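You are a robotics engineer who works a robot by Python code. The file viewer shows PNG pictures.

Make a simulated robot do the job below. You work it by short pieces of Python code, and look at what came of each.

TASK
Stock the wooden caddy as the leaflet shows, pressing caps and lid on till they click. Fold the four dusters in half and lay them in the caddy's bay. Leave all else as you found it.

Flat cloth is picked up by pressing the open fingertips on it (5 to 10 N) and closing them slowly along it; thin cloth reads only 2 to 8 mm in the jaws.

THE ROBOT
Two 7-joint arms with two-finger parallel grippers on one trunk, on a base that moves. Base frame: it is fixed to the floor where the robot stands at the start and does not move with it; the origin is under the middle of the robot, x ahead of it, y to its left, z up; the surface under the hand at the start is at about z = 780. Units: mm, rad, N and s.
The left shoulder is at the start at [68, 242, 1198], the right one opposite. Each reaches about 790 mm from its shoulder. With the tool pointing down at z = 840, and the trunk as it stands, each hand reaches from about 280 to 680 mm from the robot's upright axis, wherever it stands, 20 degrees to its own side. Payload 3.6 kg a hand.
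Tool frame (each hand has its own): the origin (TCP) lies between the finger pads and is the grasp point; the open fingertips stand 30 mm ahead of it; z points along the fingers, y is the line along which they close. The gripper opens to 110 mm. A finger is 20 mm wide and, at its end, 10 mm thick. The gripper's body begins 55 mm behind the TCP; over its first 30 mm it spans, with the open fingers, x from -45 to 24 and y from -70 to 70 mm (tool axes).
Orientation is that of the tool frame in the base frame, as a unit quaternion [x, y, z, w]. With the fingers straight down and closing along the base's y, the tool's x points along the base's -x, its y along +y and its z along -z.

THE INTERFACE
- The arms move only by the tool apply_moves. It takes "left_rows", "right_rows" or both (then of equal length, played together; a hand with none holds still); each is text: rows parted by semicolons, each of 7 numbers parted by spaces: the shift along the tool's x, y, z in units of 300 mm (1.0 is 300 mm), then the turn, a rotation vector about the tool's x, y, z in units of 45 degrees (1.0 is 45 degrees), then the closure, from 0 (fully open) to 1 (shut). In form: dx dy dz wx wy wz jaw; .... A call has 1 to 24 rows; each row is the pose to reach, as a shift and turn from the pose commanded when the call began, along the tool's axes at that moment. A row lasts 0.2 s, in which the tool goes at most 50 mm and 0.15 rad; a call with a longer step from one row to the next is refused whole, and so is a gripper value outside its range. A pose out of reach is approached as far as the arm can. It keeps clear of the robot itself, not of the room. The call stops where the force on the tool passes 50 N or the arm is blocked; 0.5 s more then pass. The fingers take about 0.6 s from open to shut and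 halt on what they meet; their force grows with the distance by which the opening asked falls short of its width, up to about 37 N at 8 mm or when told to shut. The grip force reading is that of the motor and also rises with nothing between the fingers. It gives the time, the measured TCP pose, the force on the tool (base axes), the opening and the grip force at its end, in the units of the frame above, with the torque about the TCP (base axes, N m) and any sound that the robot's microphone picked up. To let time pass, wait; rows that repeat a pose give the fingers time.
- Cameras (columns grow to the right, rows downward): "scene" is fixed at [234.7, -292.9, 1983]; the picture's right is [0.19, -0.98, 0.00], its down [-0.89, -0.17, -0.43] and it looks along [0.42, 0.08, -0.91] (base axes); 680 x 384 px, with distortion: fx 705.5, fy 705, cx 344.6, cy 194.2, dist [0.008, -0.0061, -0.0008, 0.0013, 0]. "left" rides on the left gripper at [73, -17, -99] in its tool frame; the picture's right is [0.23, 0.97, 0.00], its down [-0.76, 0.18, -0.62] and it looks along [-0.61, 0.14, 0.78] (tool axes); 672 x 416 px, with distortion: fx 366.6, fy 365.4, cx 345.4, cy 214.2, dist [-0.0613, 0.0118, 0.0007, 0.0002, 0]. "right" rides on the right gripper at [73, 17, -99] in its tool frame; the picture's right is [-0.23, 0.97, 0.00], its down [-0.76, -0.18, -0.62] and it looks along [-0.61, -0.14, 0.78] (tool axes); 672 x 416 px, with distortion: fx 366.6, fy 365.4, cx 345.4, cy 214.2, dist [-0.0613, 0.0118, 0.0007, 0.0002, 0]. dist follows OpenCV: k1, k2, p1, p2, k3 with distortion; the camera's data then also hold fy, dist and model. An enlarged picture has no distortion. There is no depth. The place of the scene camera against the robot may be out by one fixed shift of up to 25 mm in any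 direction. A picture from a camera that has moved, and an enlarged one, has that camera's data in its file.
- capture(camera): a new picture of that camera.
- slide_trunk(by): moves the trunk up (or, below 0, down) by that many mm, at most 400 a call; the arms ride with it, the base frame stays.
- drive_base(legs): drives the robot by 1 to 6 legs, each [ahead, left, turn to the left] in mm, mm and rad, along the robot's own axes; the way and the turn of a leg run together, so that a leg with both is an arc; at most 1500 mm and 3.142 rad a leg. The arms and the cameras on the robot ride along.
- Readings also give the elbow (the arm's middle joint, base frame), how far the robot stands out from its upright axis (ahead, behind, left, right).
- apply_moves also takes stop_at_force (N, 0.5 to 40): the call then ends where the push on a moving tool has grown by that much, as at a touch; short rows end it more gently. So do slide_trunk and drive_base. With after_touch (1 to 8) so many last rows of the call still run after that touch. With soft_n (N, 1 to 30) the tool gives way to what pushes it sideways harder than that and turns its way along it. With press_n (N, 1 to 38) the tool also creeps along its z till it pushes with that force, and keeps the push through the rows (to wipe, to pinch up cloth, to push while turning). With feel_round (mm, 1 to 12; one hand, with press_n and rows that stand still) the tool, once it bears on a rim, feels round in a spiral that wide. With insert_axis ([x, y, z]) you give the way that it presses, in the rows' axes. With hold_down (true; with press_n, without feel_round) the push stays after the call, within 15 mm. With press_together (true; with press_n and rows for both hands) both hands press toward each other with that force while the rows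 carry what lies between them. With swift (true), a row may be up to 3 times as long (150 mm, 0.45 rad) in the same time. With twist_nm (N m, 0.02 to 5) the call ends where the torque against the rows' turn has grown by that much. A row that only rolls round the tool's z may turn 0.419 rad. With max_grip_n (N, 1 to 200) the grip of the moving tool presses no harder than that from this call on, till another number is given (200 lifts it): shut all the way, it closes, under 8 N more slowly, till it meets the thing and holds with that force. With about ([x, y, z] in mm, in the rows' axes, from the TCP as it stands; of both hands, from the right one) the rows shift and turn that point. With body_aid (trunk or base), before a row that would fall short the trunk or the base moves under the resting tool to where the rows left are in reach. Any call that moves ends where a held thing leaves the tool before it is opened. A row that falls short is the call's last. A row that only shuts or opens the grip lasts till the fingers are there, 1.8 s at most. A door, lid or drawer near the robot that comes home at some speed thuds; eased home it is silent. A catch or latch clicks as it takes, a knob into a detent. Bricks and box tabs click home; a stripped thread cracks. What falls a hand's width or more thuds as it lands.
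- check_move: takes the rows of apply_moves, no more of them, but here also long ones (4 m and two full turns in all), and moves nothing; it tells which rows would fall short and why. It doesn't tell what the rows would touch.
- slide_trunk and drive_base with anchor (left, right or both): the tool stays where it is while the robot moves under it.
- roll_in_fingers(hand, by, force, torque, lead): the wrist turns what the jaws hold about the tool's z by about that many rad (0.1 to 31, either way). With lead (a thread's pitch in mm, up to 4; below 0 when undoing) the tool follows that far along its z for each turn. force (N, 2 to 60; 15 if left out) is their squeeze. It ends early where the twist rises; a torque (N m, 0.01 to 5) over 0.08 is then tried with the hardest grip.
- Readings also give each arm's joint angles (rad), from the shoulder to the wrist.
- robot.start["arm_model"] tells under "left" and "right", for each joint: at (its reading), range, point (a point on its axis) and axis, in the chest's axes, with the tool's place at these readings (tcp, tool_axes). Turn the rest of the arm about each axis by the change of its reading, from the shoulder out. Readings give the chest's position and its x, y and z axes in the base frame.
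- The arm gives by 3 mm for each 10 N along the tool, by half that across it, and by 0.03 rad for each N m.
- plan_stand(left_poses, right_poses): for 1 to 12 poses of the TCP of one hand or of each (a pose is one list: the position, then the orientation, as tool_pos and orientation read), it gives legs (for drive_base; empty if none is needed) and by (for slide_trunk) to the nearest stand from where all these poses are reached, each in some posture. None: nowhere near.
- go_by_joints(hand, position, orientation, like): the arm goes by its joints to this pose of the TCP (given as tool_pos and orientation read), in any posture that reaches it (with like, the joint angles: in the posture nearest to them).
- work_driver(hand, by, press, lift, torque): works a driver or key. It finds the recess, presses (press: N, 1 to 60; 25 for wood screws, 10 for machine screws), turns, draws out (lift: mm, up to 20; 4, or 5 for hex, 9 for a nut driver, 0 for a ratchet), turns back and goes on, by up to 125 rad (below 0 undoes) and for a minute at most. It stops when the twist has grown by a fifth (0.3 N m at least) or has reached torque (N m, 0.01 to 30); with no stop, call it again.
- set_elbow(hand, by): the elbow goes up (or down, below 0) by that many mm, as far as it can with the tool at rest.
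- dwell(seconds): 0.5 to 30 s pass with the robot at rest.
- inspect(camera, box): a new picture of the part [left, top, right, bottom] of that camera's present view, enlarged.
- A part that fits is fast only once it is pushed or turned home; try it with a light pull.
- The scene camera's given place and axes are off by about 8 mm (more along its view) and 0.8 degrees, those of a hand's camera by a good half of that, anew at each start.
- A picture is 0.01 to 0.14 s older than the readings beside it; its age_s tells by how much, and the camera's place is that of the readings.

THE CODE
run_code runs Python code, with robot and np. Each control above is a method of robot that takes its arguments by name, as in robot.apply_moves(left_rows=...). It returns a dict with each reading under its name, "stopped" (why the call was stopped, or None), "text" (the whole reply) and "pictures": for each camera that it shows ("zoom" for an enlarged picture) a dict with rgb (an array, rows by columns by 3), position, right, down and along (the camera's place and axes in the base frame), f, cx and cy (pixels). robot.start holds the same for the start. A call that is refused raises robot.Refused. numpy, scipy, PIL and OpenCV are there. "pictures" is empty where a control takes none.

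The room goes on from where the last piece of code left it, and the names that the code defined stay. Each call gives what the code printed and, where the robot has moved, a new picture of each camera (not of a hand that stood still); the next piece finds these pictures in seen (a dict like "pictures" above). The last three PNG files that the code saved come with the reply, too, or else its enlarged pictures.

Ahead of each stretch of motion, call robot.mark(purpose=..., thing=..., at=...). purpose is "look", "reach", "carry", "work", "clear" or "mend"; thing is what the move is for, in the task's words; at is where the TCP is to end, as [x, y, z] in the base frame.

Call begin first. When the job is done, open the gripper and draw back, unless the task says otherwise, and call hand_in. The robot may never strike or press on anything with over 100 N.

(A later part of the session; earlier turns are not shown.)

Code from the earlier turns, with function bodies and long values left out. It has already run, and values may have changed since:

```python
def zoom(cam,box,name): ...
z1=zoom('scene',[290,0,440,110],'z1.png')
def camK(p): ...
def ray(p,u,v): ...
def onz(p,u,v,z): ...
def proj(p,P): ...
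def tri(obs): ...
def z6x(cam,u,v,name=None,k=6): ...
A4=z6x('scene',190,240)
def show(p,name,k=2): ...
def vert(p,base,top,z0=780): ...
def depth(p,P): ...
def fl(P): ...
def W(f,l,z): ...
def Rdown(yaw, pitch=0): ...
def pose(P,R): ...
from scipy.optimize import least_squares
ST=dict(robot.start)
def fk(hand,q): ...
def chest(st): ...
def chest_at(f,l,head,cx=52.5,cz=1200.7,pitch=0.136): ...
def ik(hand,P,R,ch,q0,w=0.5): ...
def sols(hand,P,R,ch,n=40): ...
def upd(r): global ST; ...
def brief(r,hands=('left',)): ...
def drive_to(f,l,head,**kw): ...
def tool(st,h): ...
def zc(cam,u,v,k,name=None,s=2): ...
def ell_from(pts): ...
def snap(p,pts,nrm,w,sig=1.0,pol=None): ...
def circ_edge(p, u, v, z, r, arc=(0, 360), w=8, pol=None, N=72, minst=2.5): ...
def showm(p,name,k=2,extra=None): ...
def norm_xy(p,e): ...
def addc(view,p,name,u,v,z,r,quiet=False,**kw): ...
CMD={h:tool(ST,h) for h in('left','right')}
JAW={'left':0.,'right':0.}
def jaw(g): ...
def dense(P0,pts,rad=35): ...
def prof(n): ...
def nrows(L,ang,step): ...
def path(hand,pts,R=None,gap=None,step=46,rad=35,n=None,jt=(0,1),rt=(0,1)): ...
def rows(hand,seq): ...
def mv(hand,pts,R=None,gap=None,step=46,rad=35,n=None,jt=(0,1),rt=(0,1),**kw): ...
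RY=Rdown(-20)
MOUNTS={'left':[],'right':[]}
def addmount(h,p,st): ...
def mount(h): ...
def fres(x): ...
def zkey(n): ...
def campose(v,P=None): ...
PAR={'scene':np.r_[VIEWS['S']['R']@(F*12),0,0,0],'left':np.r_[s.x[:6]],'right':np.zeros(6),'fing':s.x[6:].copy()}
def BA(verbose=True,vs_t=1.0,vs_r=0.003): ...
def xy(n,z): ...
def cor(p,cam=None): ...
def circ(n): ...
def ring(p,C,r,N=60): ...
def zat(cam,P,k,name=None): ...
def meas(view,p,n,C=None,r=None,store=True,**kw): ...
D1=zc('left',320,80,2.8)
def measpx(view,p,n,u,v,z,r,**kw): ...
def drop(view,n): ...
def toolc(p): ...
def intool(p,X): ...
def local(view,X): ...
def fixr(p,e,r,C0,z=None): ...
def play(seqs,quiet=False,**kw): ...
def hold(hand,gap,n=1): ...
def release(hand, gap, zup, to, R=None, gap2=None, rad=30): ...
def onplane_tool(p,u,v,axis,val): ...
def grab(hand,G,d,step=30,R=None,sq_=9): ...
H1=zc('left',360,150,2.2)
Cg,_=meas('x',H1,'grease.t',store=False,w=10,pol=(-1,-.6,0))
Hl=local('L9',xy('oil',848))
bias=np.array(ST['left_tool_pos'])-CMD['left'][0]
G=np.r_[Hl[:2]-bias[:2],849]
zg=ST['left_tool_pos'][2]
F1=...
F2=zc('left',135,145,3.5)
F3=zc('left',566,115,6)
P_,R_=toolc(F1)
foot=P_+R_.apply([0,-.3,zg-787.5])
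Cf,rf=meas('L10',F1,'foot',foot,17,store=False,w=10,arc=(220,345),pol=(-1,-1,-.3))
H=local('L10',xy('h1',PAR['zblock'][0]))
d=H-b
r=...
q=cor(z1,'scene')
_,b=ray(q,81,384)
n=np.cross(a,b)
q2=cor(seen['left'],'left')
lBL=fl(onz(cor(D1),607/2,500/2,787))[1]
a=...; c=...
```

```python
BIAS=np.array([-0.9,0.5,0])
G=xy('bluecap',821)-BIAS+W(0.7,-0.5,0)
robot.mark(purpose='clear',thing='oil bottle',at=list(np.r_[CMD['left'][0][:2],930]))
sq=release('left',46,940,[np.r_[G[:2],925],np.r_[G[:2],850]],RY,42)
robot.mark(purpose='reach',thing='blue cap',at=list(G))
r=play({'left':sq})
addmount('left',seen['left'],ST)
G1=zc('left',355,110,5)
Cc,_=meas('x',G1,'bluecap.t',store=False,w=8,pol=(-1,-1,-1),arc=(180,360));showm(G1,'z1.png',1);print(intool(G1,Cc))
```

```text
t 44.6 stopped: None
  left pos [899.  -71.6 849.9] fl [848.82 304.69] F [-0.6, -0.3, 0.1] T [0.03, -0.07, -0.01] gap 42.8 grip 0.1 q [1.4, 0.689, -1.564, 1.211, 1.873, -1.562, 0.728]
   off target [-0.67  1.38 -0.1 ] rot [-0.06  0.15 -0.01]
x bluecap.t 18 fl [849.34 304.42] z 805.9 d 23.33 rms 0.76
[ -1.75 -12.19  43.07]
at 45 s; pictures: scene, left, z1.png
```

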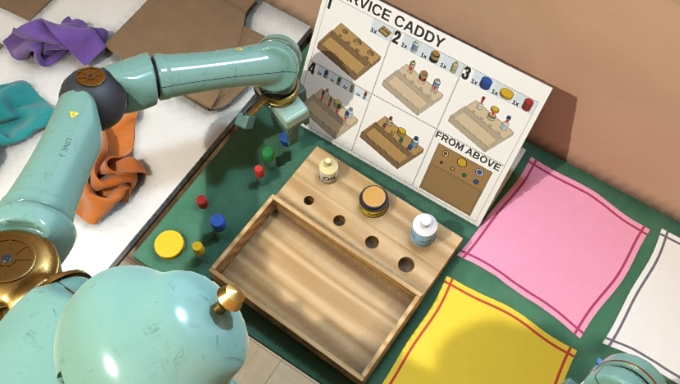

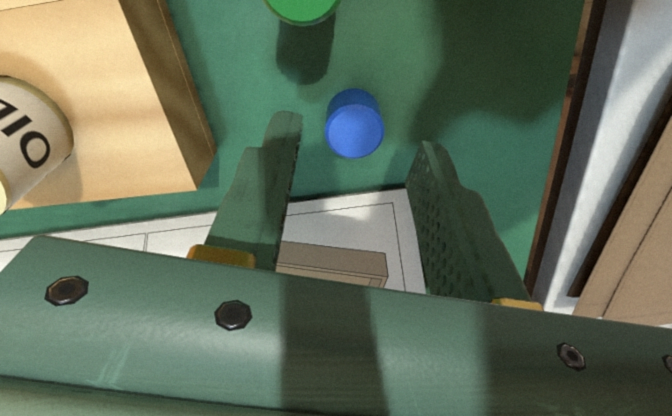

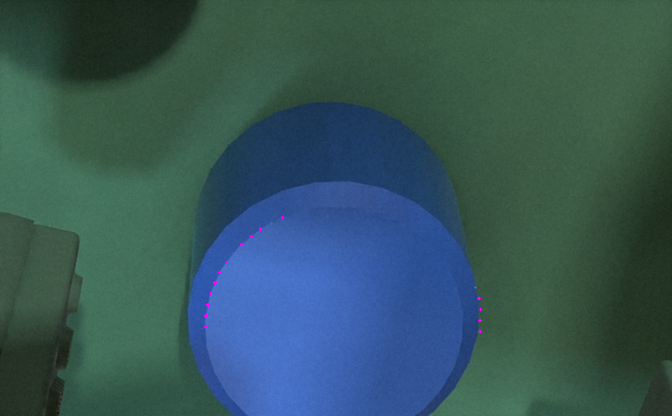

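```python
MOUNTS['left'].pop();print(np.array([m[0] for m in MOUNTS['left']]).std(0))
G1=zc('left',355,122,5)
Cc,_=meas('x',G1,'bluecap.o',np.r_[PAR['xy:bluecap'],804.5],12.5,store=False,w=8,arc=(-30,210),pol=(0,0,-1));showm(G1,'z1.png',1);print(intool(G1,Cc))
bias=np.array(ST['left_tool_pos'])-CMD['left'][0]
if np.linalg.norm(intool(G1,Cc)[:2])<3:
    G=np.r_[Cc[:2]-bias[:2],820.5]
    r=play({'left':grab('left',G,25,step=15,sq_=12)})
```

```text
[0.21 0.14 0.14]
x bluecap.o 46 fl [848.86 303.71] z 804.5 d 24.72 rms 0.5
[-0.2  -0.71 45.3 ]
t 46.4 stopped: None
  left pos [898.2 -73.3 820. ] fl [848.79 302.82] F [-0.1, -0.1, -0.1] T [0.03, 0.0, 0.02] gap 23.8 grip 36.6 q [1.344, 0.653, -1.56, 1.143, 1.826, -1.501, 0.681]
   off target [-1.11  0.59 -0.5 ] rot [ 0.04  0.11 -0.01]
at 46 s; pictures: scene, left, z1.png
```

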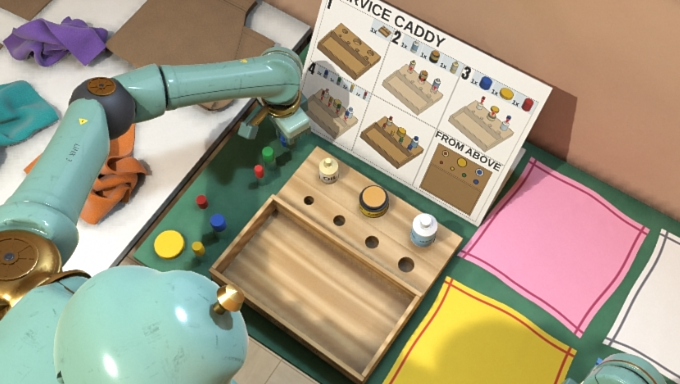

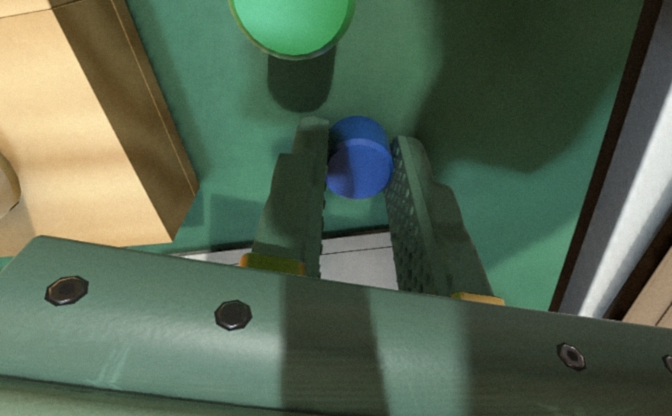

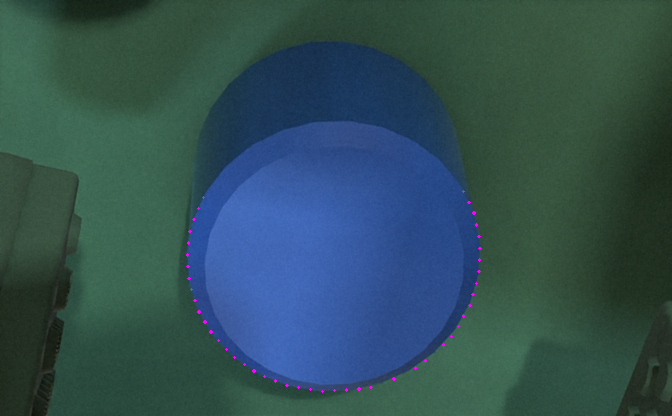

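```python
zg=ST['left_tool_pos'][2]
h3=xy('h3',0)
robot.mark(purpose='carry',thing='blue cap',at=list(np.r_[h3[:2],925]))
r=mv('left',[np.r_[G[:2],960],np.r_[h3[:2]-BIAS[:2],946]],rad=45)
F1=zc('left',356,125,3.2,'z1.png',2)
```

```text
t 49.4 stopped: None
  left pos [ 734.5 -354.1  945.7] fl [815.14 -20.47] F [-0.4, -0.1, -0.3] T [0.03, -0.05, -0.01] gap 23.8 grip 37.3 q [1.607, -0.047, -1.618, 0.942, 2.066, -1.777, 1.271]
   off target [-0.85  1.19 -0.3 ] rot [-0.21  0.09 -0.01]
at 49 s; pictures: scene, left, z1.png
```

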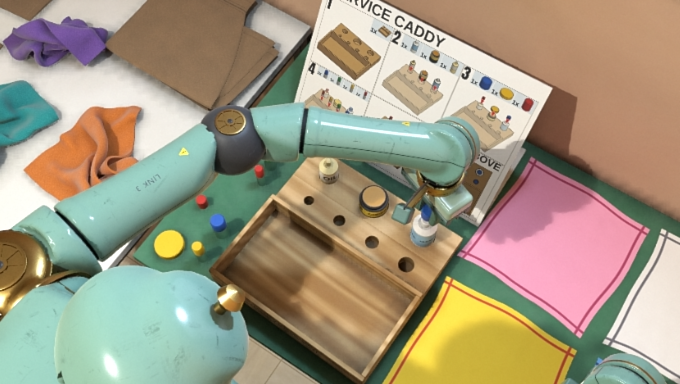

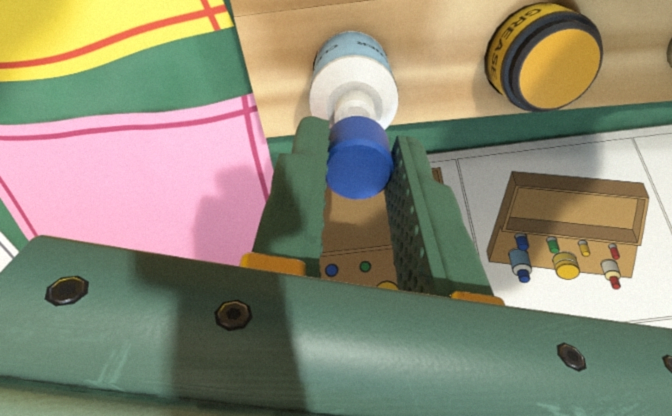

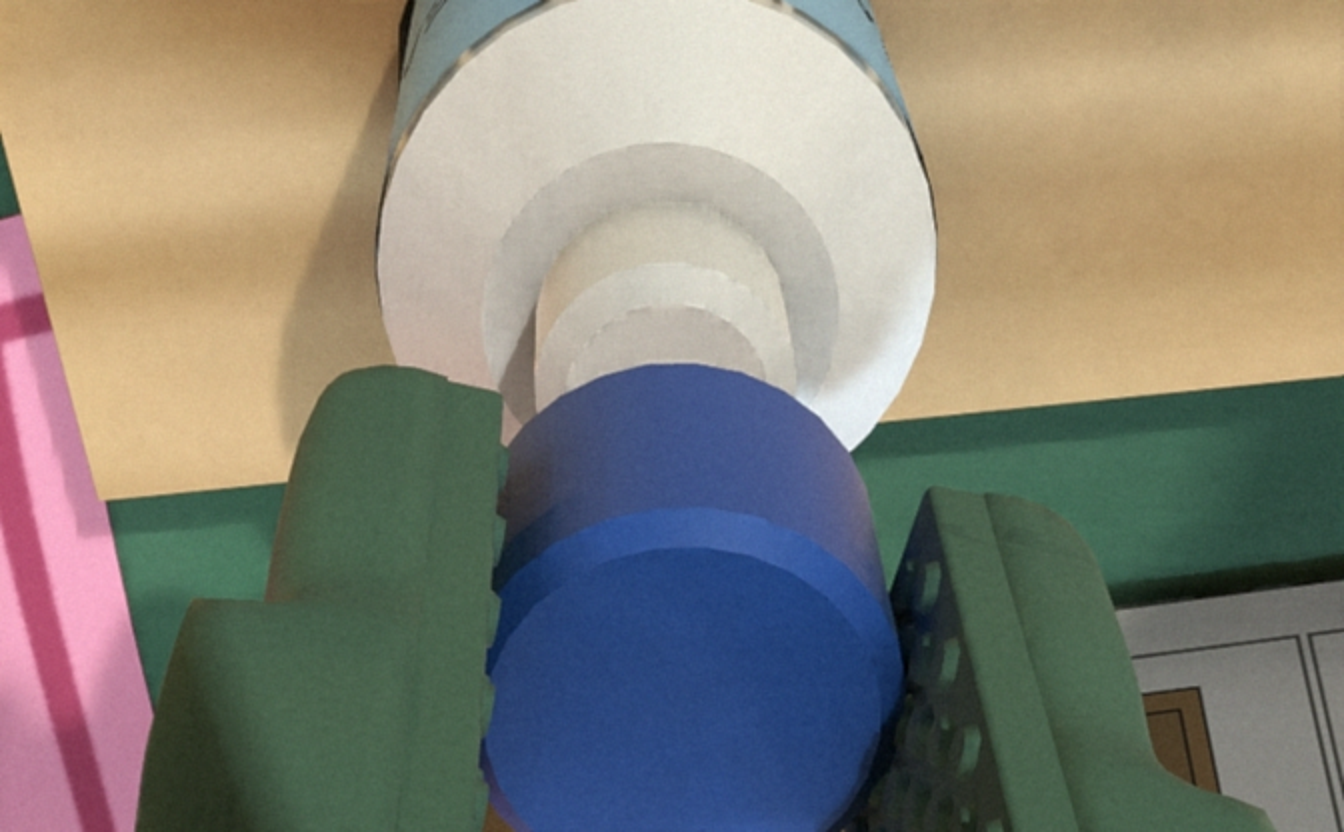

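```python
addmount('left',seen['left'],ST)
F2=zc('left',548,60,3.5);F3=zc('left',354,90,4.5)
meas('L11',F2,'gr2.t',w=12,pol=(-1,-.6,0))
Cs,_=meas('L11',F3,'cl2.s',xy('h3',871.7),21,w=12,pol=(-1,-1,-1),arc=[(-10,35),(150,195)])
Cs2,_=meas('x',F3,'cl2.s',Cs,21,store=False,w=3,pol=(-1,-1,-1),arc=[(200,400)])
P_,R_=toolc(F3);foot=P_+R_.apply([0,0,zg-787.3])
Cf,rf=meas('x',F3,'rim',foot,12.5,store=False,w=12,pol=(1,1,.5),arc=(215,340))
b=fixr(F3,F3['marks'][-1],12.5,Cf,z=foot[2]);print('rim',fl(b),b[2],intool(F3,b))
Ct,_=meas('x',F1,'captop',P_+R_.apply([0,0,zg-806]),11,store=False,w=8,arc=(200,350));print(intool(F1,Ct))
Cn,_=meas('x',F3,'collar',np.r_[Cs[:2],878.5],13,store=False,w=6,arc=(190,360),minst=.8)
showm(F3,'z1.png',2)
BA(False);print(PAR['v:L11'],fl(PAR['xy:cl2']),PAR['z:cl2.s'],fl(local('L11',xy('h3',822))))
```

```text
L11 gr2.t 72 fl [815.22  83.58] z 854.8 d 39.74 rms 0.21
L11 cl2.s 16 fl [813.55 -20.84] z 871.7 d 41.96 rms 0.31
x cl2.s 32 fl [813.23 -20.85] z 871.7 d 42.2 rms 0.79
x rim 22 fl [814.49 -20.89] z 912.6 d 24.59 rms 0.31
rim [814.72 -20.92] 912.6459465827918 [ 0.39 -0.53 32.7 ]
x captop 27 fl [815.17 -20.98] z 931.3 d 21.99 rms 0.24
[-0.08 -0.49 14.  ]
x collar 33 fl [814.05 -20.77] z 878.5 d 26.14 rms 0.39
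[ 0.63 -0.09  0.83  0.   -0.   -0.  ] [814.09 -20.34] [873.48] [814.32 -21.7 ]
at 49 s; pictures: z1.png
```

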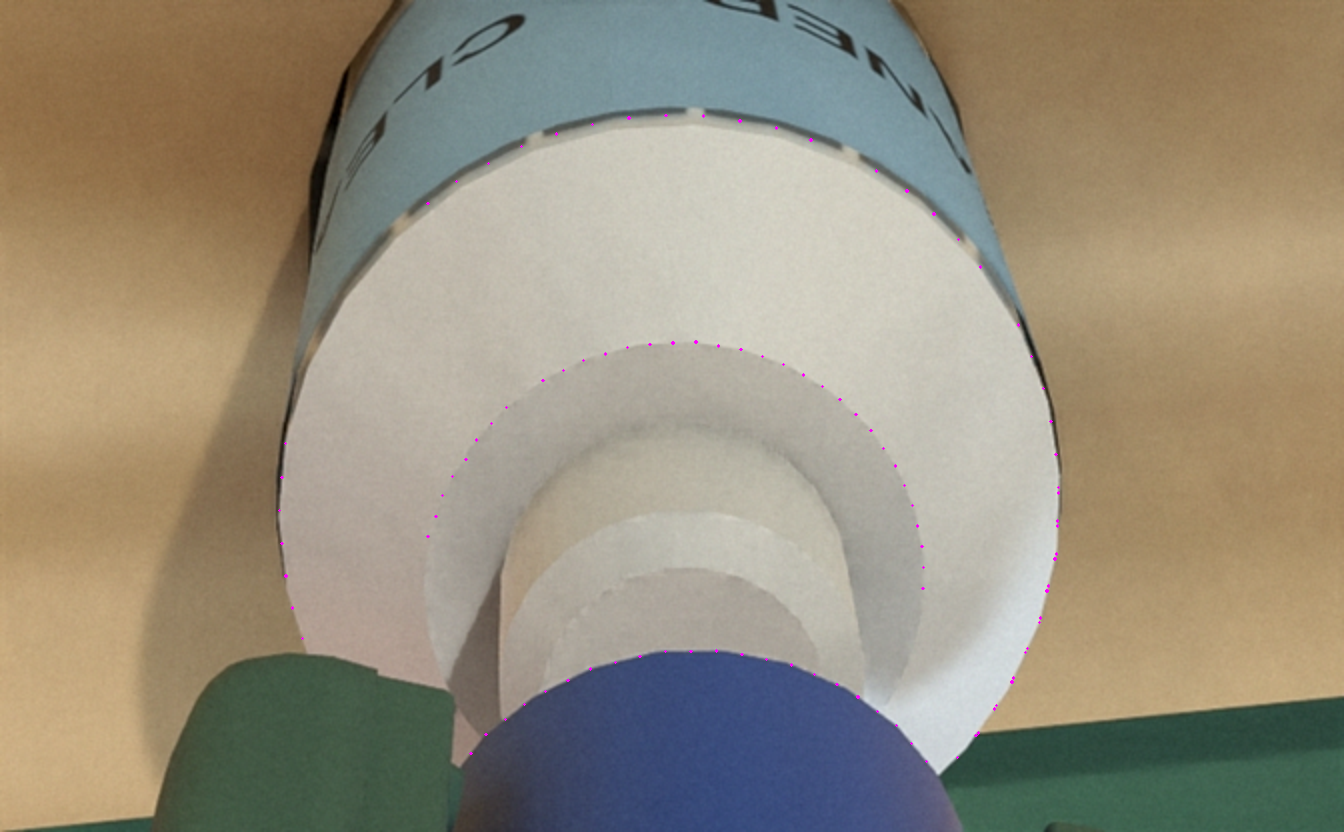

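```python
P0=CMD['left'][0]+W(-1.2,0.1,0)
robot.mark(purpose='work',thing='blue cap',at=list(np.r_[P0[:2],909]))
r=play({'left':path('left',[P0+[0,0,-10],np.r_[P0[:2],898]],step=10,rad=3)},stop_at_force=25)
print(r['text'][-600:])
```

```text
t 52.3 stopped: stopped in row 7 (left hand): the force on the tool changed by as much as was asked; the commanded pose now lies on the row's line, as far along as the tool got
  left pos [ 733.4 -354.9  909.4] fl [814.47 -21.65] F [0.6, 0.1, 1.9] T [-0.03, 0.03, 0.0] gap 23.8 grip 36.9 q [1.552, -0.065, -1.662, 0.902, 2.004, -1.679, 1.218]
   off target [-0.89 -0.19 11.4 ] rot [-0.6  -0.25  0.25]
oint angles: [1.536, 1.349, -1.401, 2.079, 2.166, -1.934, -0.215]
right_elbow: [143.1, -615.9, 1186.0]
left joints allow a turn about the tool's z of: [4.189, -2.094]
trunk travel left (down, up): [-314.0, 450.0]
robot x, y, heading: [255.5, -63.1, -0.502]
stands out: [610.0, 330.0, 300.0, 610.0]
chest position: [299.7, -86.5, 1199.9]
chest axes: [[0.87, -0.474, -0.1359], [0.4784, 0.8781, 0.0001], [0.1193, -0.0651, 0.9907]]
heard: snap
stopped in row 7 (left hand): the force on the tool changed by as much as was asked; the commanded pose now lies on the row's line, as far along as the tool got
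at 52 s; pictures: scene, left
```

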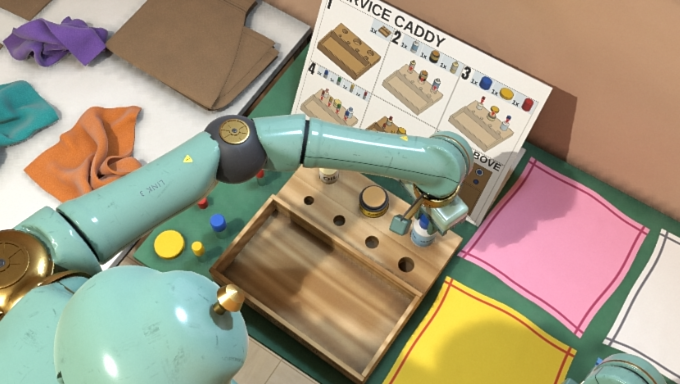

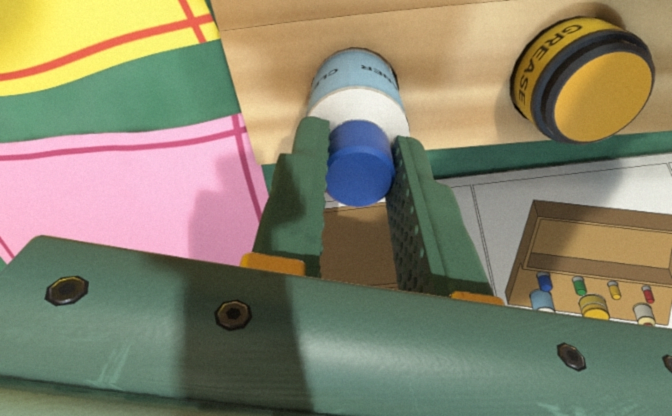

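```python
print([k for k in r if k not in robot.start])
F3=zc('left',356,130,2.6)
P_,R_=toolc(F3)
Ct,rt_=meas('x',F3,'captop',np.r_[P_[:2],897],11,store=False,w=8,arc=(200,350));t3=fixr(F3,F3['marks'][-1],10.97,Ct);print('top',fl(t3),t3[2],intool(F3,t3))
Cf,rf=meas('x',F3,'rim',np.r_[P_[:2],878],12.5,store=False,w=8,pol=(1,1,.5),arc=(215,340))
print(fixr(F3,F3['marks'][-1],12.4,Cf))
showm(F3,'z1.png',2,extra=[ring(cor(F3),np.r_[P_[:2],871.7],21)])
```

```text
["left joints allow a turn about the tool's z of", 'heard', 'stopped in row 7 (left hand)']
x captop 25 fl [815.94 -22.22] z 897.0 d 25.63 rms 0.34
top [805.78 -21.71] 912.2240017568117 [ 8.34 -3.14 -2.85]
x rim 21 fl [815.16 -21.72] z 878.0 d 25.0 rms 0.5
[ 733.7  -355.07  878.52]
at 52 s; pictures: z1.png
```

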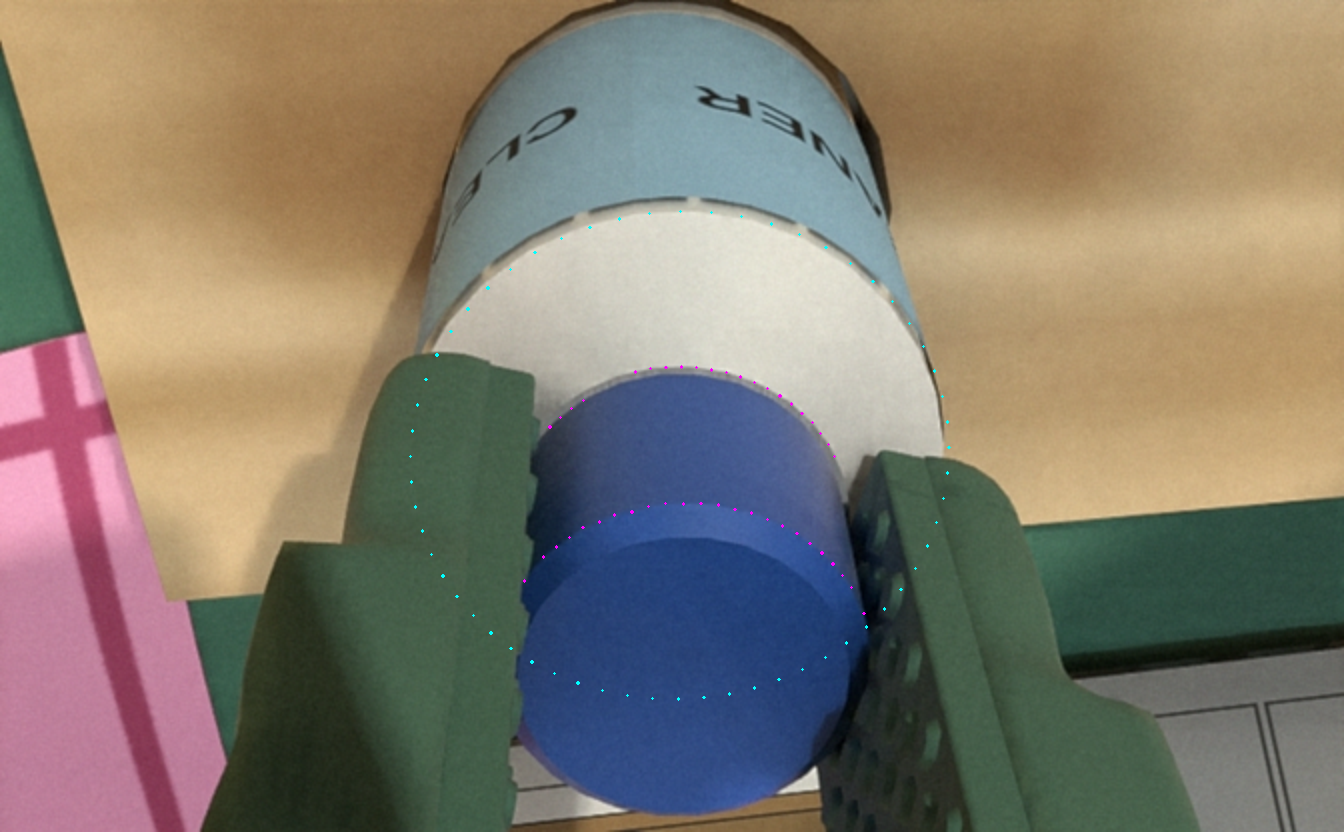

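```python
_play=play
def play(seqs,**kw):
    r=_play(seqs,**kw)
    if 'heard' in r: print('   HEARD:',r['heard'])
    return r
Pseat=CMD['left'][0].copy();print(Pseat,ST['left_tool_pos'])
r=mv('left',[Pseat+[0,0,5]],n=1)
F4=zc('left',356,130,2.6,'z1.png',1.3)
```

```text
[ 734.29 -354.71  909.35] [733.4, -354.9, 909.4]
t 52.7 stopped: None
  left pos [ 733.5 -353.6  912.4] fl [814.03 -20.43] F [0.1, -0.6, -1.2] T [-0.08, -0.02, -0.01] gap 23.8 grip 36.9 q [1.559, -0.061, -1.66, 0.909, 2.014, -1.695, 1.227]
   off target [-0.79  1.11 -1.95] rot [-0.24 -0.28  0.14]
at 53 s; pictures: scene, left, z1.png
```

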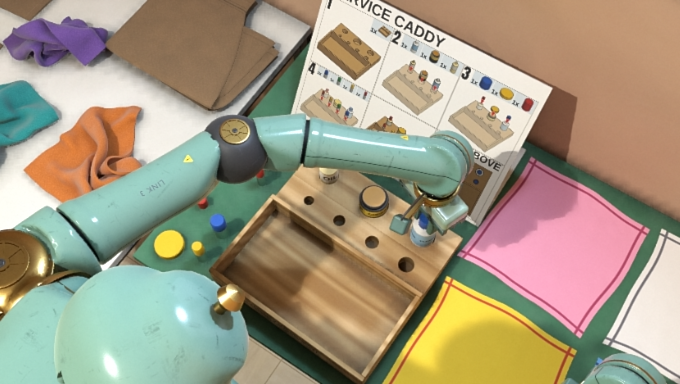

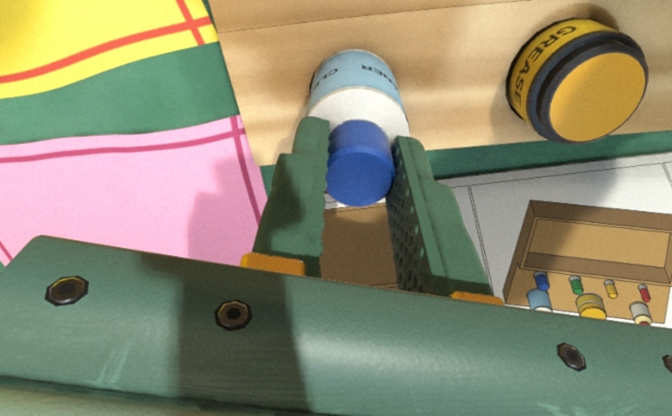

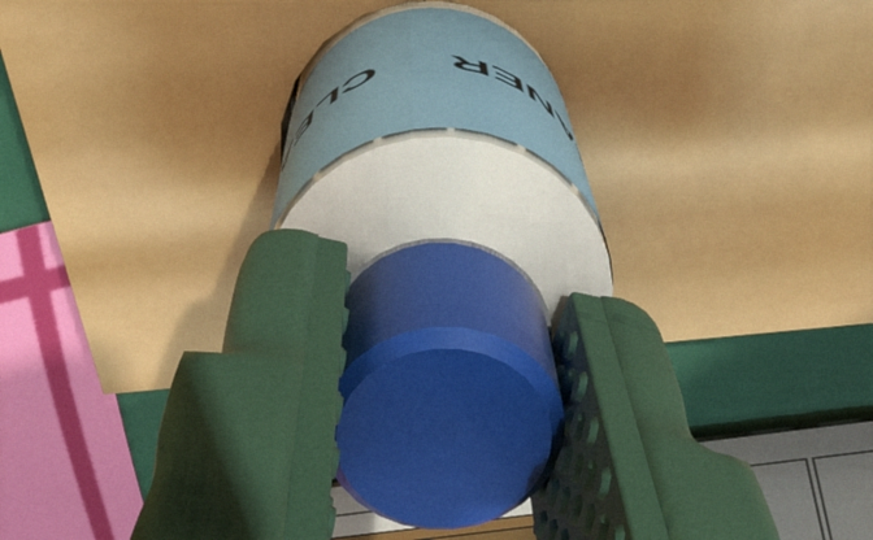

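```python
G=xy('lid',850)-BIAS
def setback_release(Pseat,gap,zup,to,gap2):
    hand='left';first=[(Pseat,RY,JAW[hand])]
    keep=CMD[hand];CMD[hand]=(Pseat,RY)
    sq=first+release(hand,gap,zup,to,RY,gap2);CMD[hand]=keep
    return sq
sq=setback_release(Pseat,38,960,[np.r_[G[:2],915],G],68)
print(len(sq),robot.check_move(left_rows=rows('left',sq))['text'])
robot.mark(purpose='reach',thing='yellow lid',at=list(np.r_[G[:2],820]))
r=play({'left':sq})
G1=zc('left',355,120,3,'z1.png',1.5)
```

```text
16 every row is in reach
t 56.7 stopped: None
  left pos [647.1  89.  848.2] fl [553.14 347.41] F [0.2, -0.5, 0.1] T [0.07, 0.04, -0.01] gap 68.8 grip 0.0 q [1.351, 1.414, -1.902, 2.417, 1.386, -1.398, 1.257]
   off target [-1.4   0.38 -1.8 ] rot [-0.04 -0.11  0.14]
at 57 s; pictures: scene, left, z1.png
```

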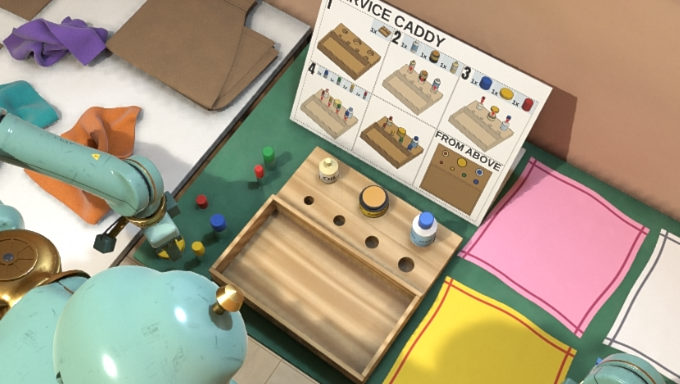

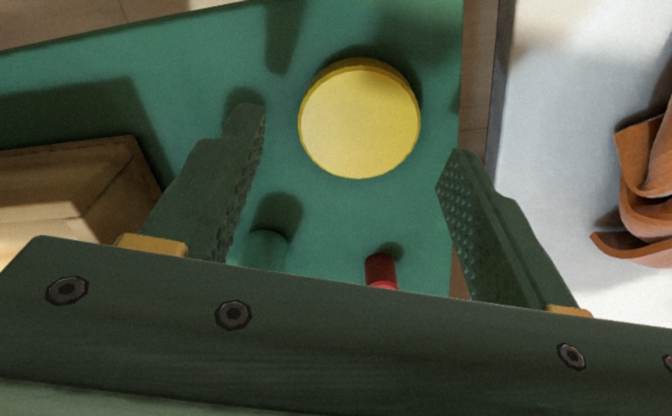

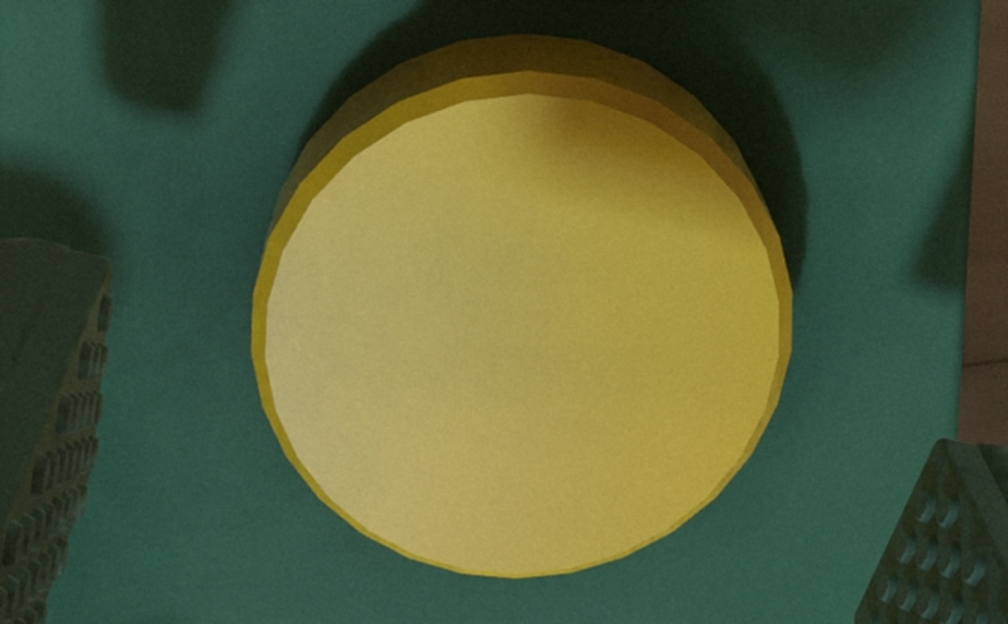

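```python
addmount('left',seen['left'],ST)
measpx('L12',G1,'lid.t',523/1.5,336/1.5,800,25,w=3,pol=(-1,-1,-3),arc=(140,400))
meas('L12',G1,'lid.b',w=10,pol=(-1,-.6,0),arc=(225,325))
measpx('S',A4,'lid.t',426/2,424/2,800,25,w=2.5,pol=(-1,-1,-3),arc=(-30,160))
showm(G1,'z1.png',1.5);showm(A4,'z2.png',1.5)
BA()
Hl=local('L12',xy('lid',PAR['z:lid.t'][0]));print(fl(Hl),Hl[2],local('L12',xy('lid',PAR['ztable'][0]))[2])
```

```text
L12 lid.t 27 fl [551.99 349.05] z 800.0 d 50.3 rms 0.68
L12 lid.b 19 fl [553.35 348.87] z 787.1 d 51.89 rms 0.25
S lid.t 38 fl [553.56 347.71] z 800.0 d 49.66 rms 0.15
worst [('L12', 'lid.b', 0.36), ('S', 'lid.b', 0.35), ('L12', 'lid.t', 0.34), ('S', 'lid.t', 0.27), ('S', 'p2', 0.23)]
scene [19.08 -7.51  9.44] [ 0.29 -0.06  0.55]
left [-5.15  3.03  7.94] [-0.04  0.36  0.38]
 view L4 [-0.28  1.81 -0.77] [-0.08 -0.16 -0.04]
 view L5 [-0.77  1.58 -1.27] [ 0.18  0.06 -0.02]
 view L6 [ 0.03 -0.33  0.89] [ 0.05 -0.17 -0.06]
 view L7 [-0.98  0.79 -0.91] [ 0.07 -0.2  -0.09]
 view L8 [-0.33 -0.76 -1.12] [ 0.08 -0.14 -0.06]
 view L9 [ 0.01  0.05 -1.06] [-0.21 -0.14 -0.05]
{'zpen': 844.6, 'ztable': 786.3, 'z:bluecap.t': 804.9, 'z:cl2.s': 873.3, 'z:cleaner.s': 861.3, 'z:cleaner.t': 882.7, 'z:gr2.t': 855.4, 'z:grease.t': 844.4, 'zblock': 820.6, 'z:lid.t': 802.1, 'z:oil.s': 846.6}
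{'blue': (626.8, 287.2), 'bluecap': (848.5, 304.9), 'cl2': (813.9, -20.4), 'cleaner': (876.5, 358.8), 'gr2': (816.2, 84.3), 'grease': (775.4, 355.3), 'green': (786.9, 297.2), 'h1': (819.0, 183.5), 'h2': (817.2, 83.4), 'h3': (815.2, -21.6), 'lid': (552.4, 347.0), 'oil': (693.6, 300.2), 'p1': (756.9, 184.5), 'p2': (755.7, 116.8), 'p3': (754.4, 45.6), 'p4': (753.1, -26.5), 'red': (749.0, 289.7), 'redcap': (650.7, 351.9), 'yellow': (569.2, 285.2)}
{'blue.t': 23.0, 'bluecap.b': 25.8, 'bluecap.t': 22.0, 'cl2.s': 41.8, 'cleaner.b': 41.9, 'cleaner.s': 42.2, 'cleaner.t': 14.1, 'gr2.t': 39.9, 'grease.t': 40.1, 'green.t': 19.0, 'h1': 36.3, 'h2': 54.1, 'h3': 44.2, 'lid.b': 50.0, 'lid.t': 50.2, 'oil.b': 33.8, 'oil.s': 34.0, 'p1': 18.7, 'p2': 21.5, 'p3': 24.6, 'p4': 28.6, 'red.t': 13.1, 'redcap.b': 18.9, 'yellow.t': 16.0}
[552.63 349.09] 799.1859999320861 783.4226464334854
at 57 s; pictures: z1.png, z2.png
```

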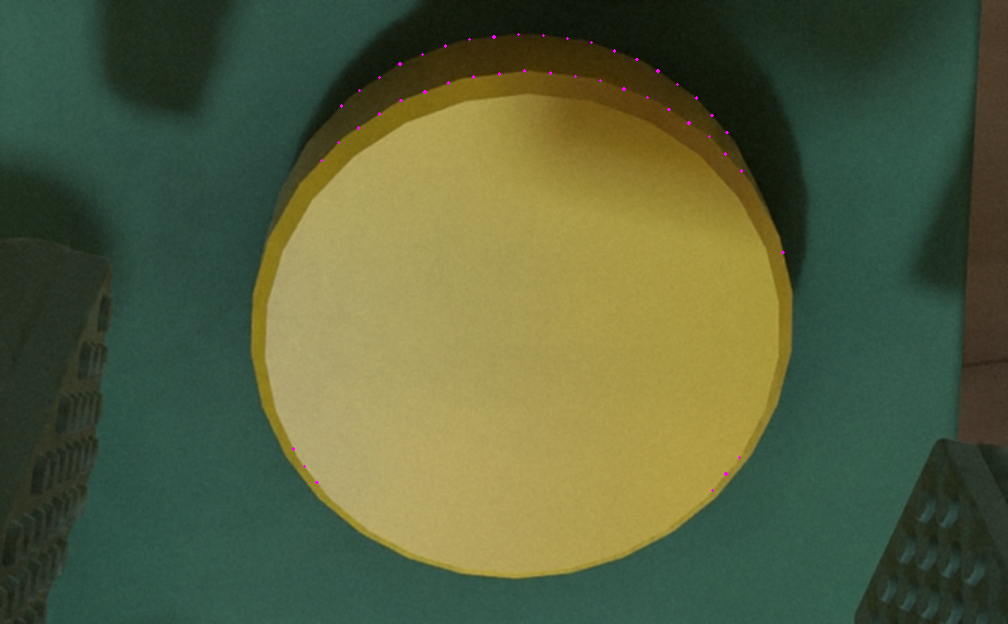

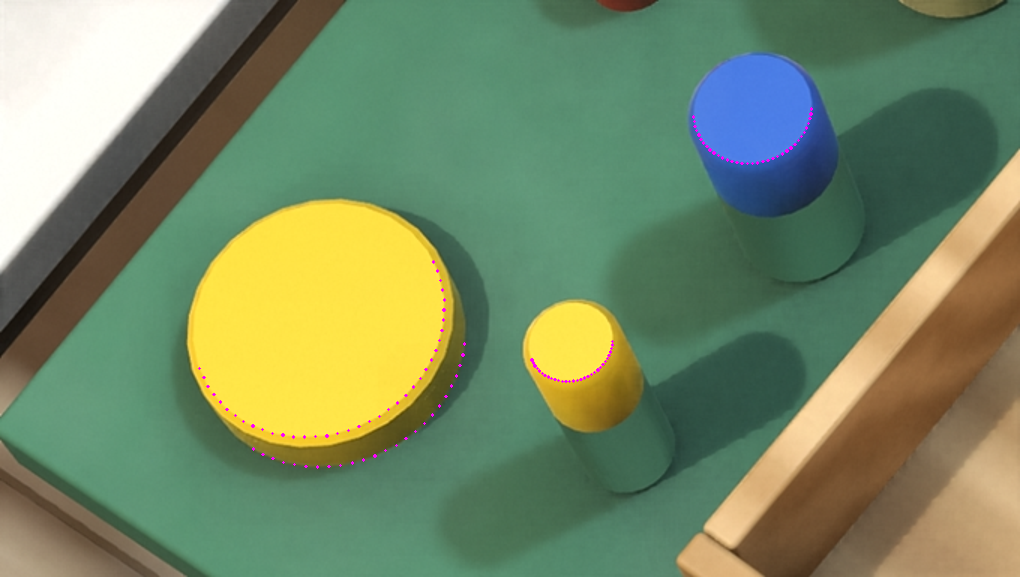

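```python
def measpts(view,p,n,pts,k,z,**kw):
    Q=np.array([onz(cor(p),u/k-.3,v/k-.3,z)[:2] for u,v in pts])
    s=least_squares(lambda x:np.linalg.norm(Q-x[:2],axis=1)-x[2],np.r_[Q.mean(0),10])
    return meas(view,p,n,np.r_[s.x[:2],z],s.x[2],**kw)
G1['marks']=[]
measpts('L12',G1,'lid.t',[(528,94),(779,325),(520,574),(266,335)],1.5,800,w=3,pol=(-.3,-.3,-3))
BA()
Hl=local('L12',xy('lid',PAR['z:lid.t'][0]));zt=local('L12',xy('lid',PAR['ztable'][0]))[2];print(fl(Hl),Hl[2],zt)
```

```text
L12 lid.t 69 fl [553.17 348.87] z 800.0 d 48.83 rms 0.38
worst [('S', 'p2', 0.24), ('S', 'bluecap.b', 0.18), ('L3', 'p2', 0.12), ('L2', 'p2', 0.11), ('S', 'h2', 0.11)]
scene [ 17.35 -10.29  11.89] [0.18 0.01 0.54]
left [-5.18  2.44  7.89] [-0.28  0.37  0.36]
 view L4 [-0.41  1.06 -0.4 ] [ 0.02 -0.01 -0.03]
 view L5 [-1.09  1.11 -1.02] [ 0.13  0.08 -0.03]
 view L6 [ 0.31 -0.    1.17] [ 0.1  -0.14 -0.05]
 view L7 [-0.53  0.06 -0.68] [ 0.12 -0.02 -0.12]
 view L8 [-0.15 -0.55 -0.74] [ 0.09 -0.1  -0.07]
 view L9 [ 0.46 -0.62 -0.72] [-0.12 -0.01 -0.06]
{'zpen': 845.2, 'ztable': 786.9, 'z:bluecap.t': 805.6, 'z:cl2.s': 873.4, 'z:cleaner.s': 861.8, 'z:cleaner.t': 883.0, 'z:gr2.t': 855.5, 'z:grease.t': 844.9, 'zblock': 821.3, 'z:lid.t': 799.5, 'z:oil.s': 847.0}
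{'blue': (627.2, 287.0), 'bluecap': (848.3, 304.3), 'cl2': (814.1, -20.4), 'cleaner': (876.3, 358.1), 'gr2': (816.3, 84.3), 'grease': (775.5, 354.7), 'green': (786.9, 296.9), 'h1': (819.0, 183.4), 'h2': (817.1, 83.6), 'h3': (815.3, -21.1), 'lid': (553.7, 348.0), 'oil': (693.9, 299.8), 'p1': (757.0, 184.5), 'p2': (755.9, 116.9), 'p3': (754.5, 45.9), 'p4': (753.2, -26.0), 'red': (749.2, 289.4), 'redcap': (651.1, 351.4), 'yellow': (569.8, 285.0)}
{'blue.t': 22.9, 'bluecap.b': 25.7, 'bluecap.t': 22.0, 'cl2.s': 41.8, 'cleaner.b': 41.8, 'cleaner.s': 42.1, 'cleaner.t': 14.1, 'gr2.t': 39.9, 'grease.t': 40.0, 'green.t': 19.0, 'h1': 36.2, 'h2': 54.0, 'h3': 44.1, 'lid.b': 52.7, 'lid.t': 49.6, 'oil.b': 33.7, 'oil.s': 33.9, 'p1': 18.6, 'p2': 21.4, 'p3': 24.6, 'p4': 28.6, 'red.t': 13.0, 'redcap.b': 18.9, 'yellow.t': 16.0}
[554.27 348.82] 797.9270206221535 785.295695722602
at 57 s; pictures: none, as the robot has not moved
```

```python
bias=np.array(ST['left_tool_pos'])-CMD['left'][0]
G=np.r_[Hl[:2]-bias[:2],819.2]
r=play({'left':grab('left',G,52.5,step=15,sq_=12)})
zg=ST['left_tool_pos'][2];lidrim=zg-zt
if not r['stopped'] and 49<r['left_finger_gap']<54:
    T_=xy('gr2',0)-BIAS
    robot.mark(purpose='carry',thing='yellow lid',at=list(np.r_[T_[:2],880]))
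    r=mv('left',[np.r_[G[:2],925],np.r_[T_[:2],935],np.r_[T_[:2],908]],rad=30)
    F1=zc('left',356,130,2.4,'z1.png',2)
```

```text
t 58.6 stopped: None
  left pos [649.4  90.5 817.7] fl [554.62 349.72] F [-0.4, -0.4, 0.7] T [0.0, -0.05, 0.0] gap 51.8 grip 37.3 q [1.281, 1.365, -1.925, 2.339, 1.286, -1.311, 1.236]
   off target [-0.71  1.05 -1.5 ] rot [-0.11  0.04 -0.22]
t 61.6 stopped: None
  left pos [ 778.8 -258.8  907.1] fl [816.3   84.62] F [-0.3, 0.4, -0.2] T [-0.06, -0.01, 0.0] gap 51.8 grip 36.3 q [1.566, 0.278, -1.672, 1.258, 1.988, -1.67, 1.225]
   off target [-0.78  0.81 -0.9 ] rot [-0.11  0.04 -0.01]
at 62 s; pictures: scene, left, z1.png
```

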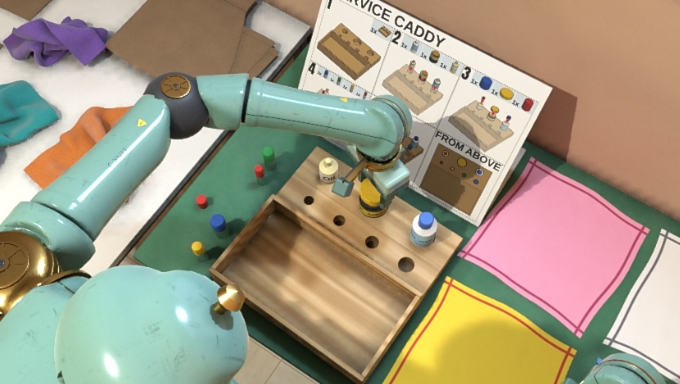

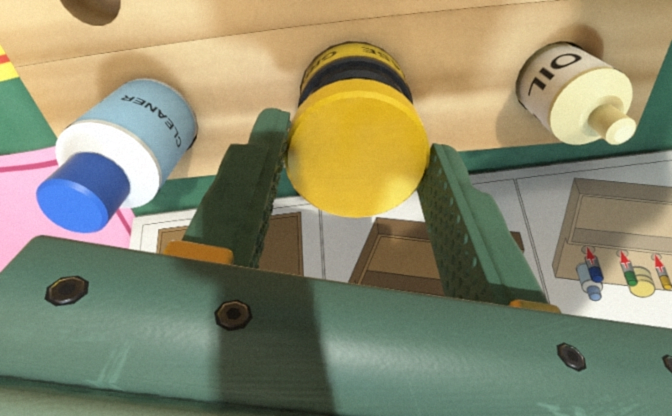

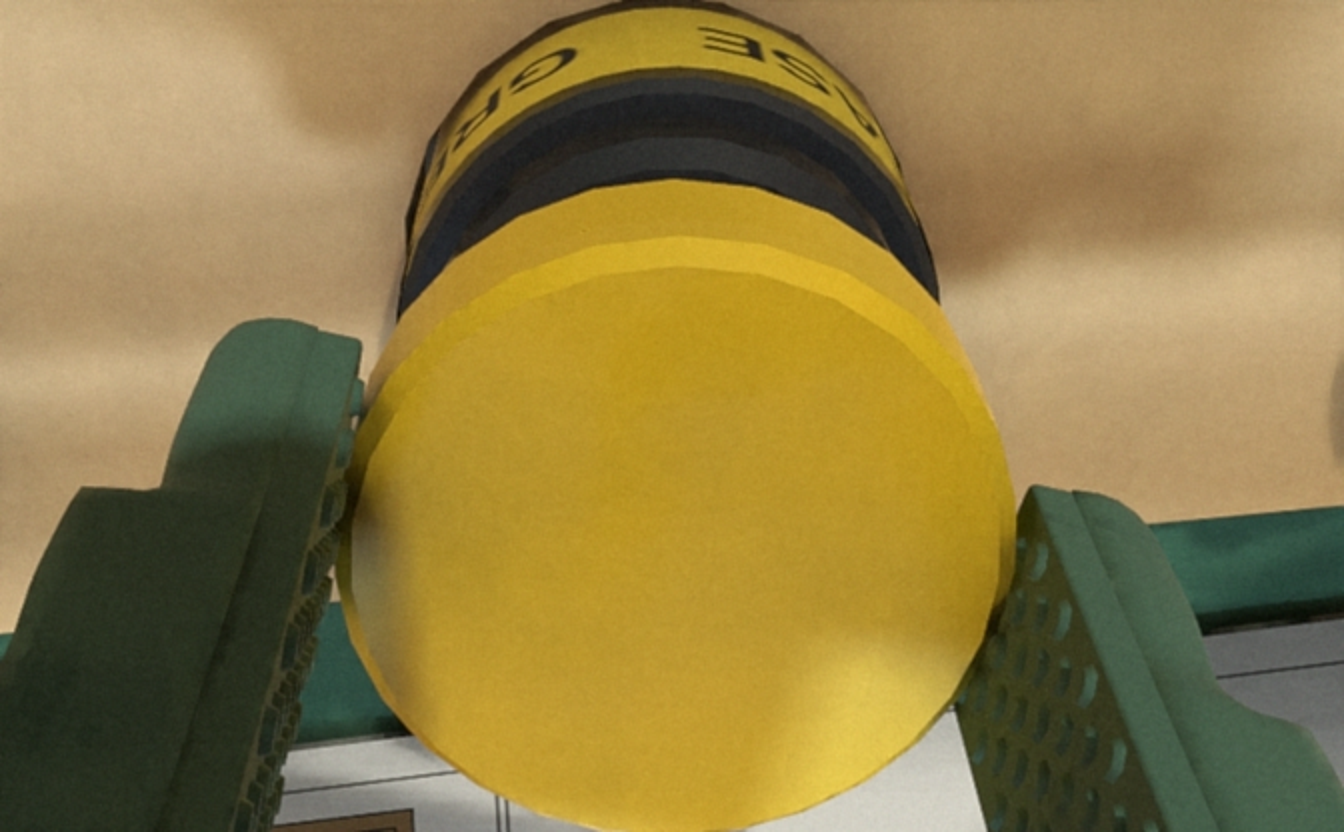

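```python
addmount('left',seen['left'],ST)
F3=zc('left',356,85,4.5);F2=zc('left',590,95,4);F4=zc('left',90,15,5)
meas('L13',F4,'p4',w=10,pol=(1,1,.6),arc=(0,180))
P_,R_=toolc(F1);foot=P_+R_.apply([0,0,lidrim])
Cf,rf=meas('x',F1,'rim',foot,26.3,store=False,w=8,pol=(-1,-1,0),arc=(225,335))
b=fixr(F1,F1['marks'][-1],26.35,Cf,z=foot[2]);print('rim',fl(b),b[2],intool(F1,b))
Ct,_=measpts('x',F1,'lidtop',[(690,267),(1000,500),(352,560),(680,828)],2,foot[2]+12.6,store=False,w=3,arc=[(150,380)],minst=1.2);t3=fixr(F1,F1['marks'][-1],24.8,Ct);print(intool(F1,Ct),intool(F1,t3))
# label top edge: its height from the picture of the held jar
Cl,_=measpts('x',H1,'label',[(330,113),(190,170),(475,185)],1,833,store=False,w=4,arc=(225,340),pol=(1,1,0));
cg=Cg;best=min(np.arange(825,840,.1),key=lambda z:np.linalg.norm(fixr(H1,H1['marks'][-1],26.1,Cl,z=z)[:2]-cg[:2]));print('label below top',845.1-best)
zl=854.8-(845.1-best)
Cj,_=meas('x',F3,'label',xy('gr2',zl),26.1,store=False,w=6,arc=(215,345),pol=(1,1,0));j=fixr(F3,F3['marks'][-1],26.1,Cj,z=zl);print('jar',fl(j))
meas('L13',F3,'h2',w=5,pol=(1,1,1),arc=(200,350))
showm(F3,'z1.png',1.5);show(F2,'z2.png',1.5)
BA(False);print(PAR['v:L13'],fl(local('L13',xy('gr2',855))),fl(local('L13',xy('h2',821))),local('L13',xy('h2',PAR['zblock'][0]))[2])
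```

```text
L13 p4 31 fl [753.4  -25.48] z 821.3 d 28.42 rms 0.61
x rim 20 fl [816.02  83.86] z 874.8 d 52.46 rms 0.3
rim [816.14  83.83] 874.765786532514 [ 0.2  -0.7  32.41]
x lidtop 44 fl [816.25  83.85] z 887.4 d 49.56 rms 0.37
[ 0.1  -0.67 19.81] [ 0.05 -0.65 19.9 ]
x label 18 fl [776.92 353.82] z 833.0 d 52.92 rms 0.24
label below top 11.59999999999809
x label 26 fl [816.86  84.6 ] z 843.2 d 52.66 rms 0.24
jar [816.6   84.69]
L13 h2 27 fl [817.32  84.11] z 821.3 d 54.5 rms 0.77
[ 0.13 -0.16 -0.05 -0.    0.   -0.  ] [816.18  84.75] [816.99  84.17] 821.4090086280095
at 62 s; pictures: z1.png, z2.png
```

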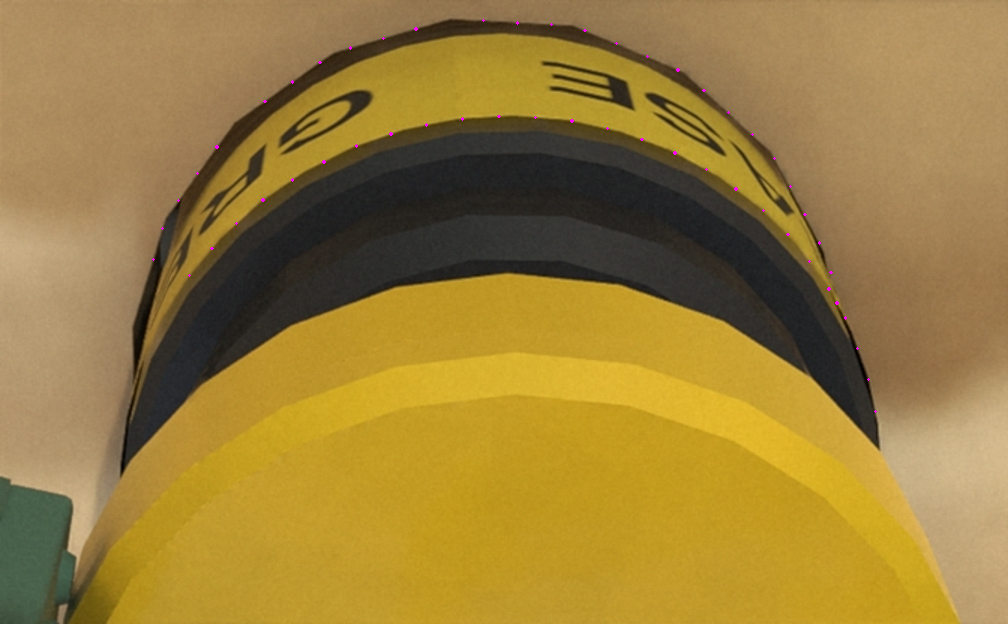

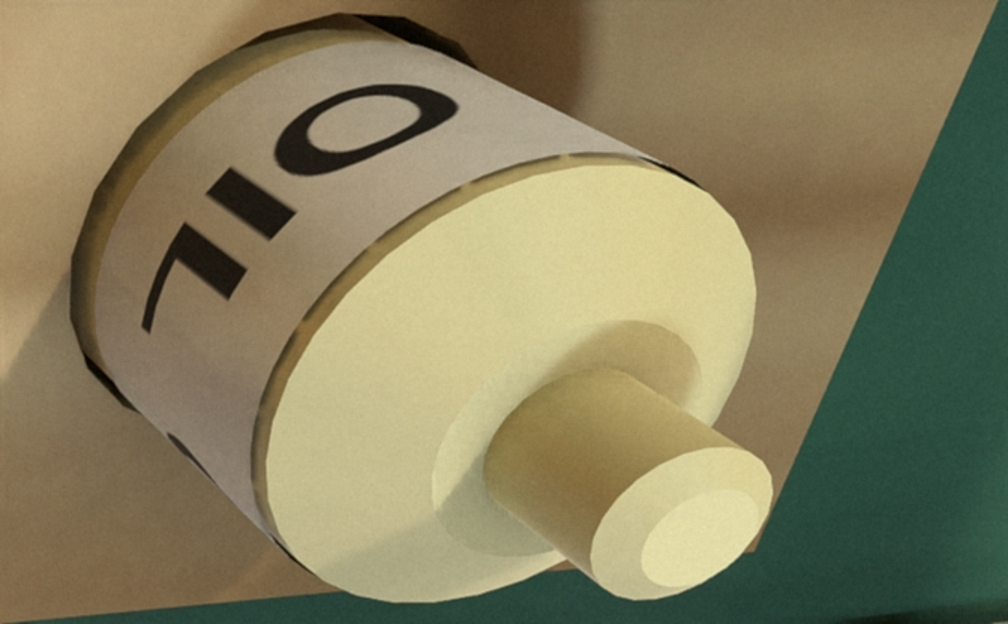

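```python
meas('L13',F2,'ol2.s',xy('h1',857),17,w=14,pol=(-1,-1,-1),arc=[(170,290)])
P0=CMD['left'][0]+W(0.2,0.85,0)
robot.mark(purpose='work',thing='yellow lid',at=list(np.r_[P0[:2],878]))
r=play({'left':path('left',[P0+[0,0,-10],np.r_[P0[:2],866]],step=10,rad=3)},stop_at_force=28)
F3=zc('left',356,130,2.4,'z1.png',1.5)
```

```text
L13 ol2.s 19 fl [819.25 184.03] z 857.0 d 33.9 rms 0.21
t 63.8 stopped: None
  left pos [ 779.5 -259.2  875.1] fl [817.1   84.54] F [-0.8, 1.9, 22.9] T [0.0, 0.01, 0.02] gap 52.2 grip 36.0 q [1.499, 0.258, -1.672, 1.201, 1.915, -1.611, 1.178]
   off target [-0.61 -0.28  9.1 ] rot [-0.45 -0.19  0.25]
   HEARD: snap
at 64 s; pictures: scene, left, z1.png
```

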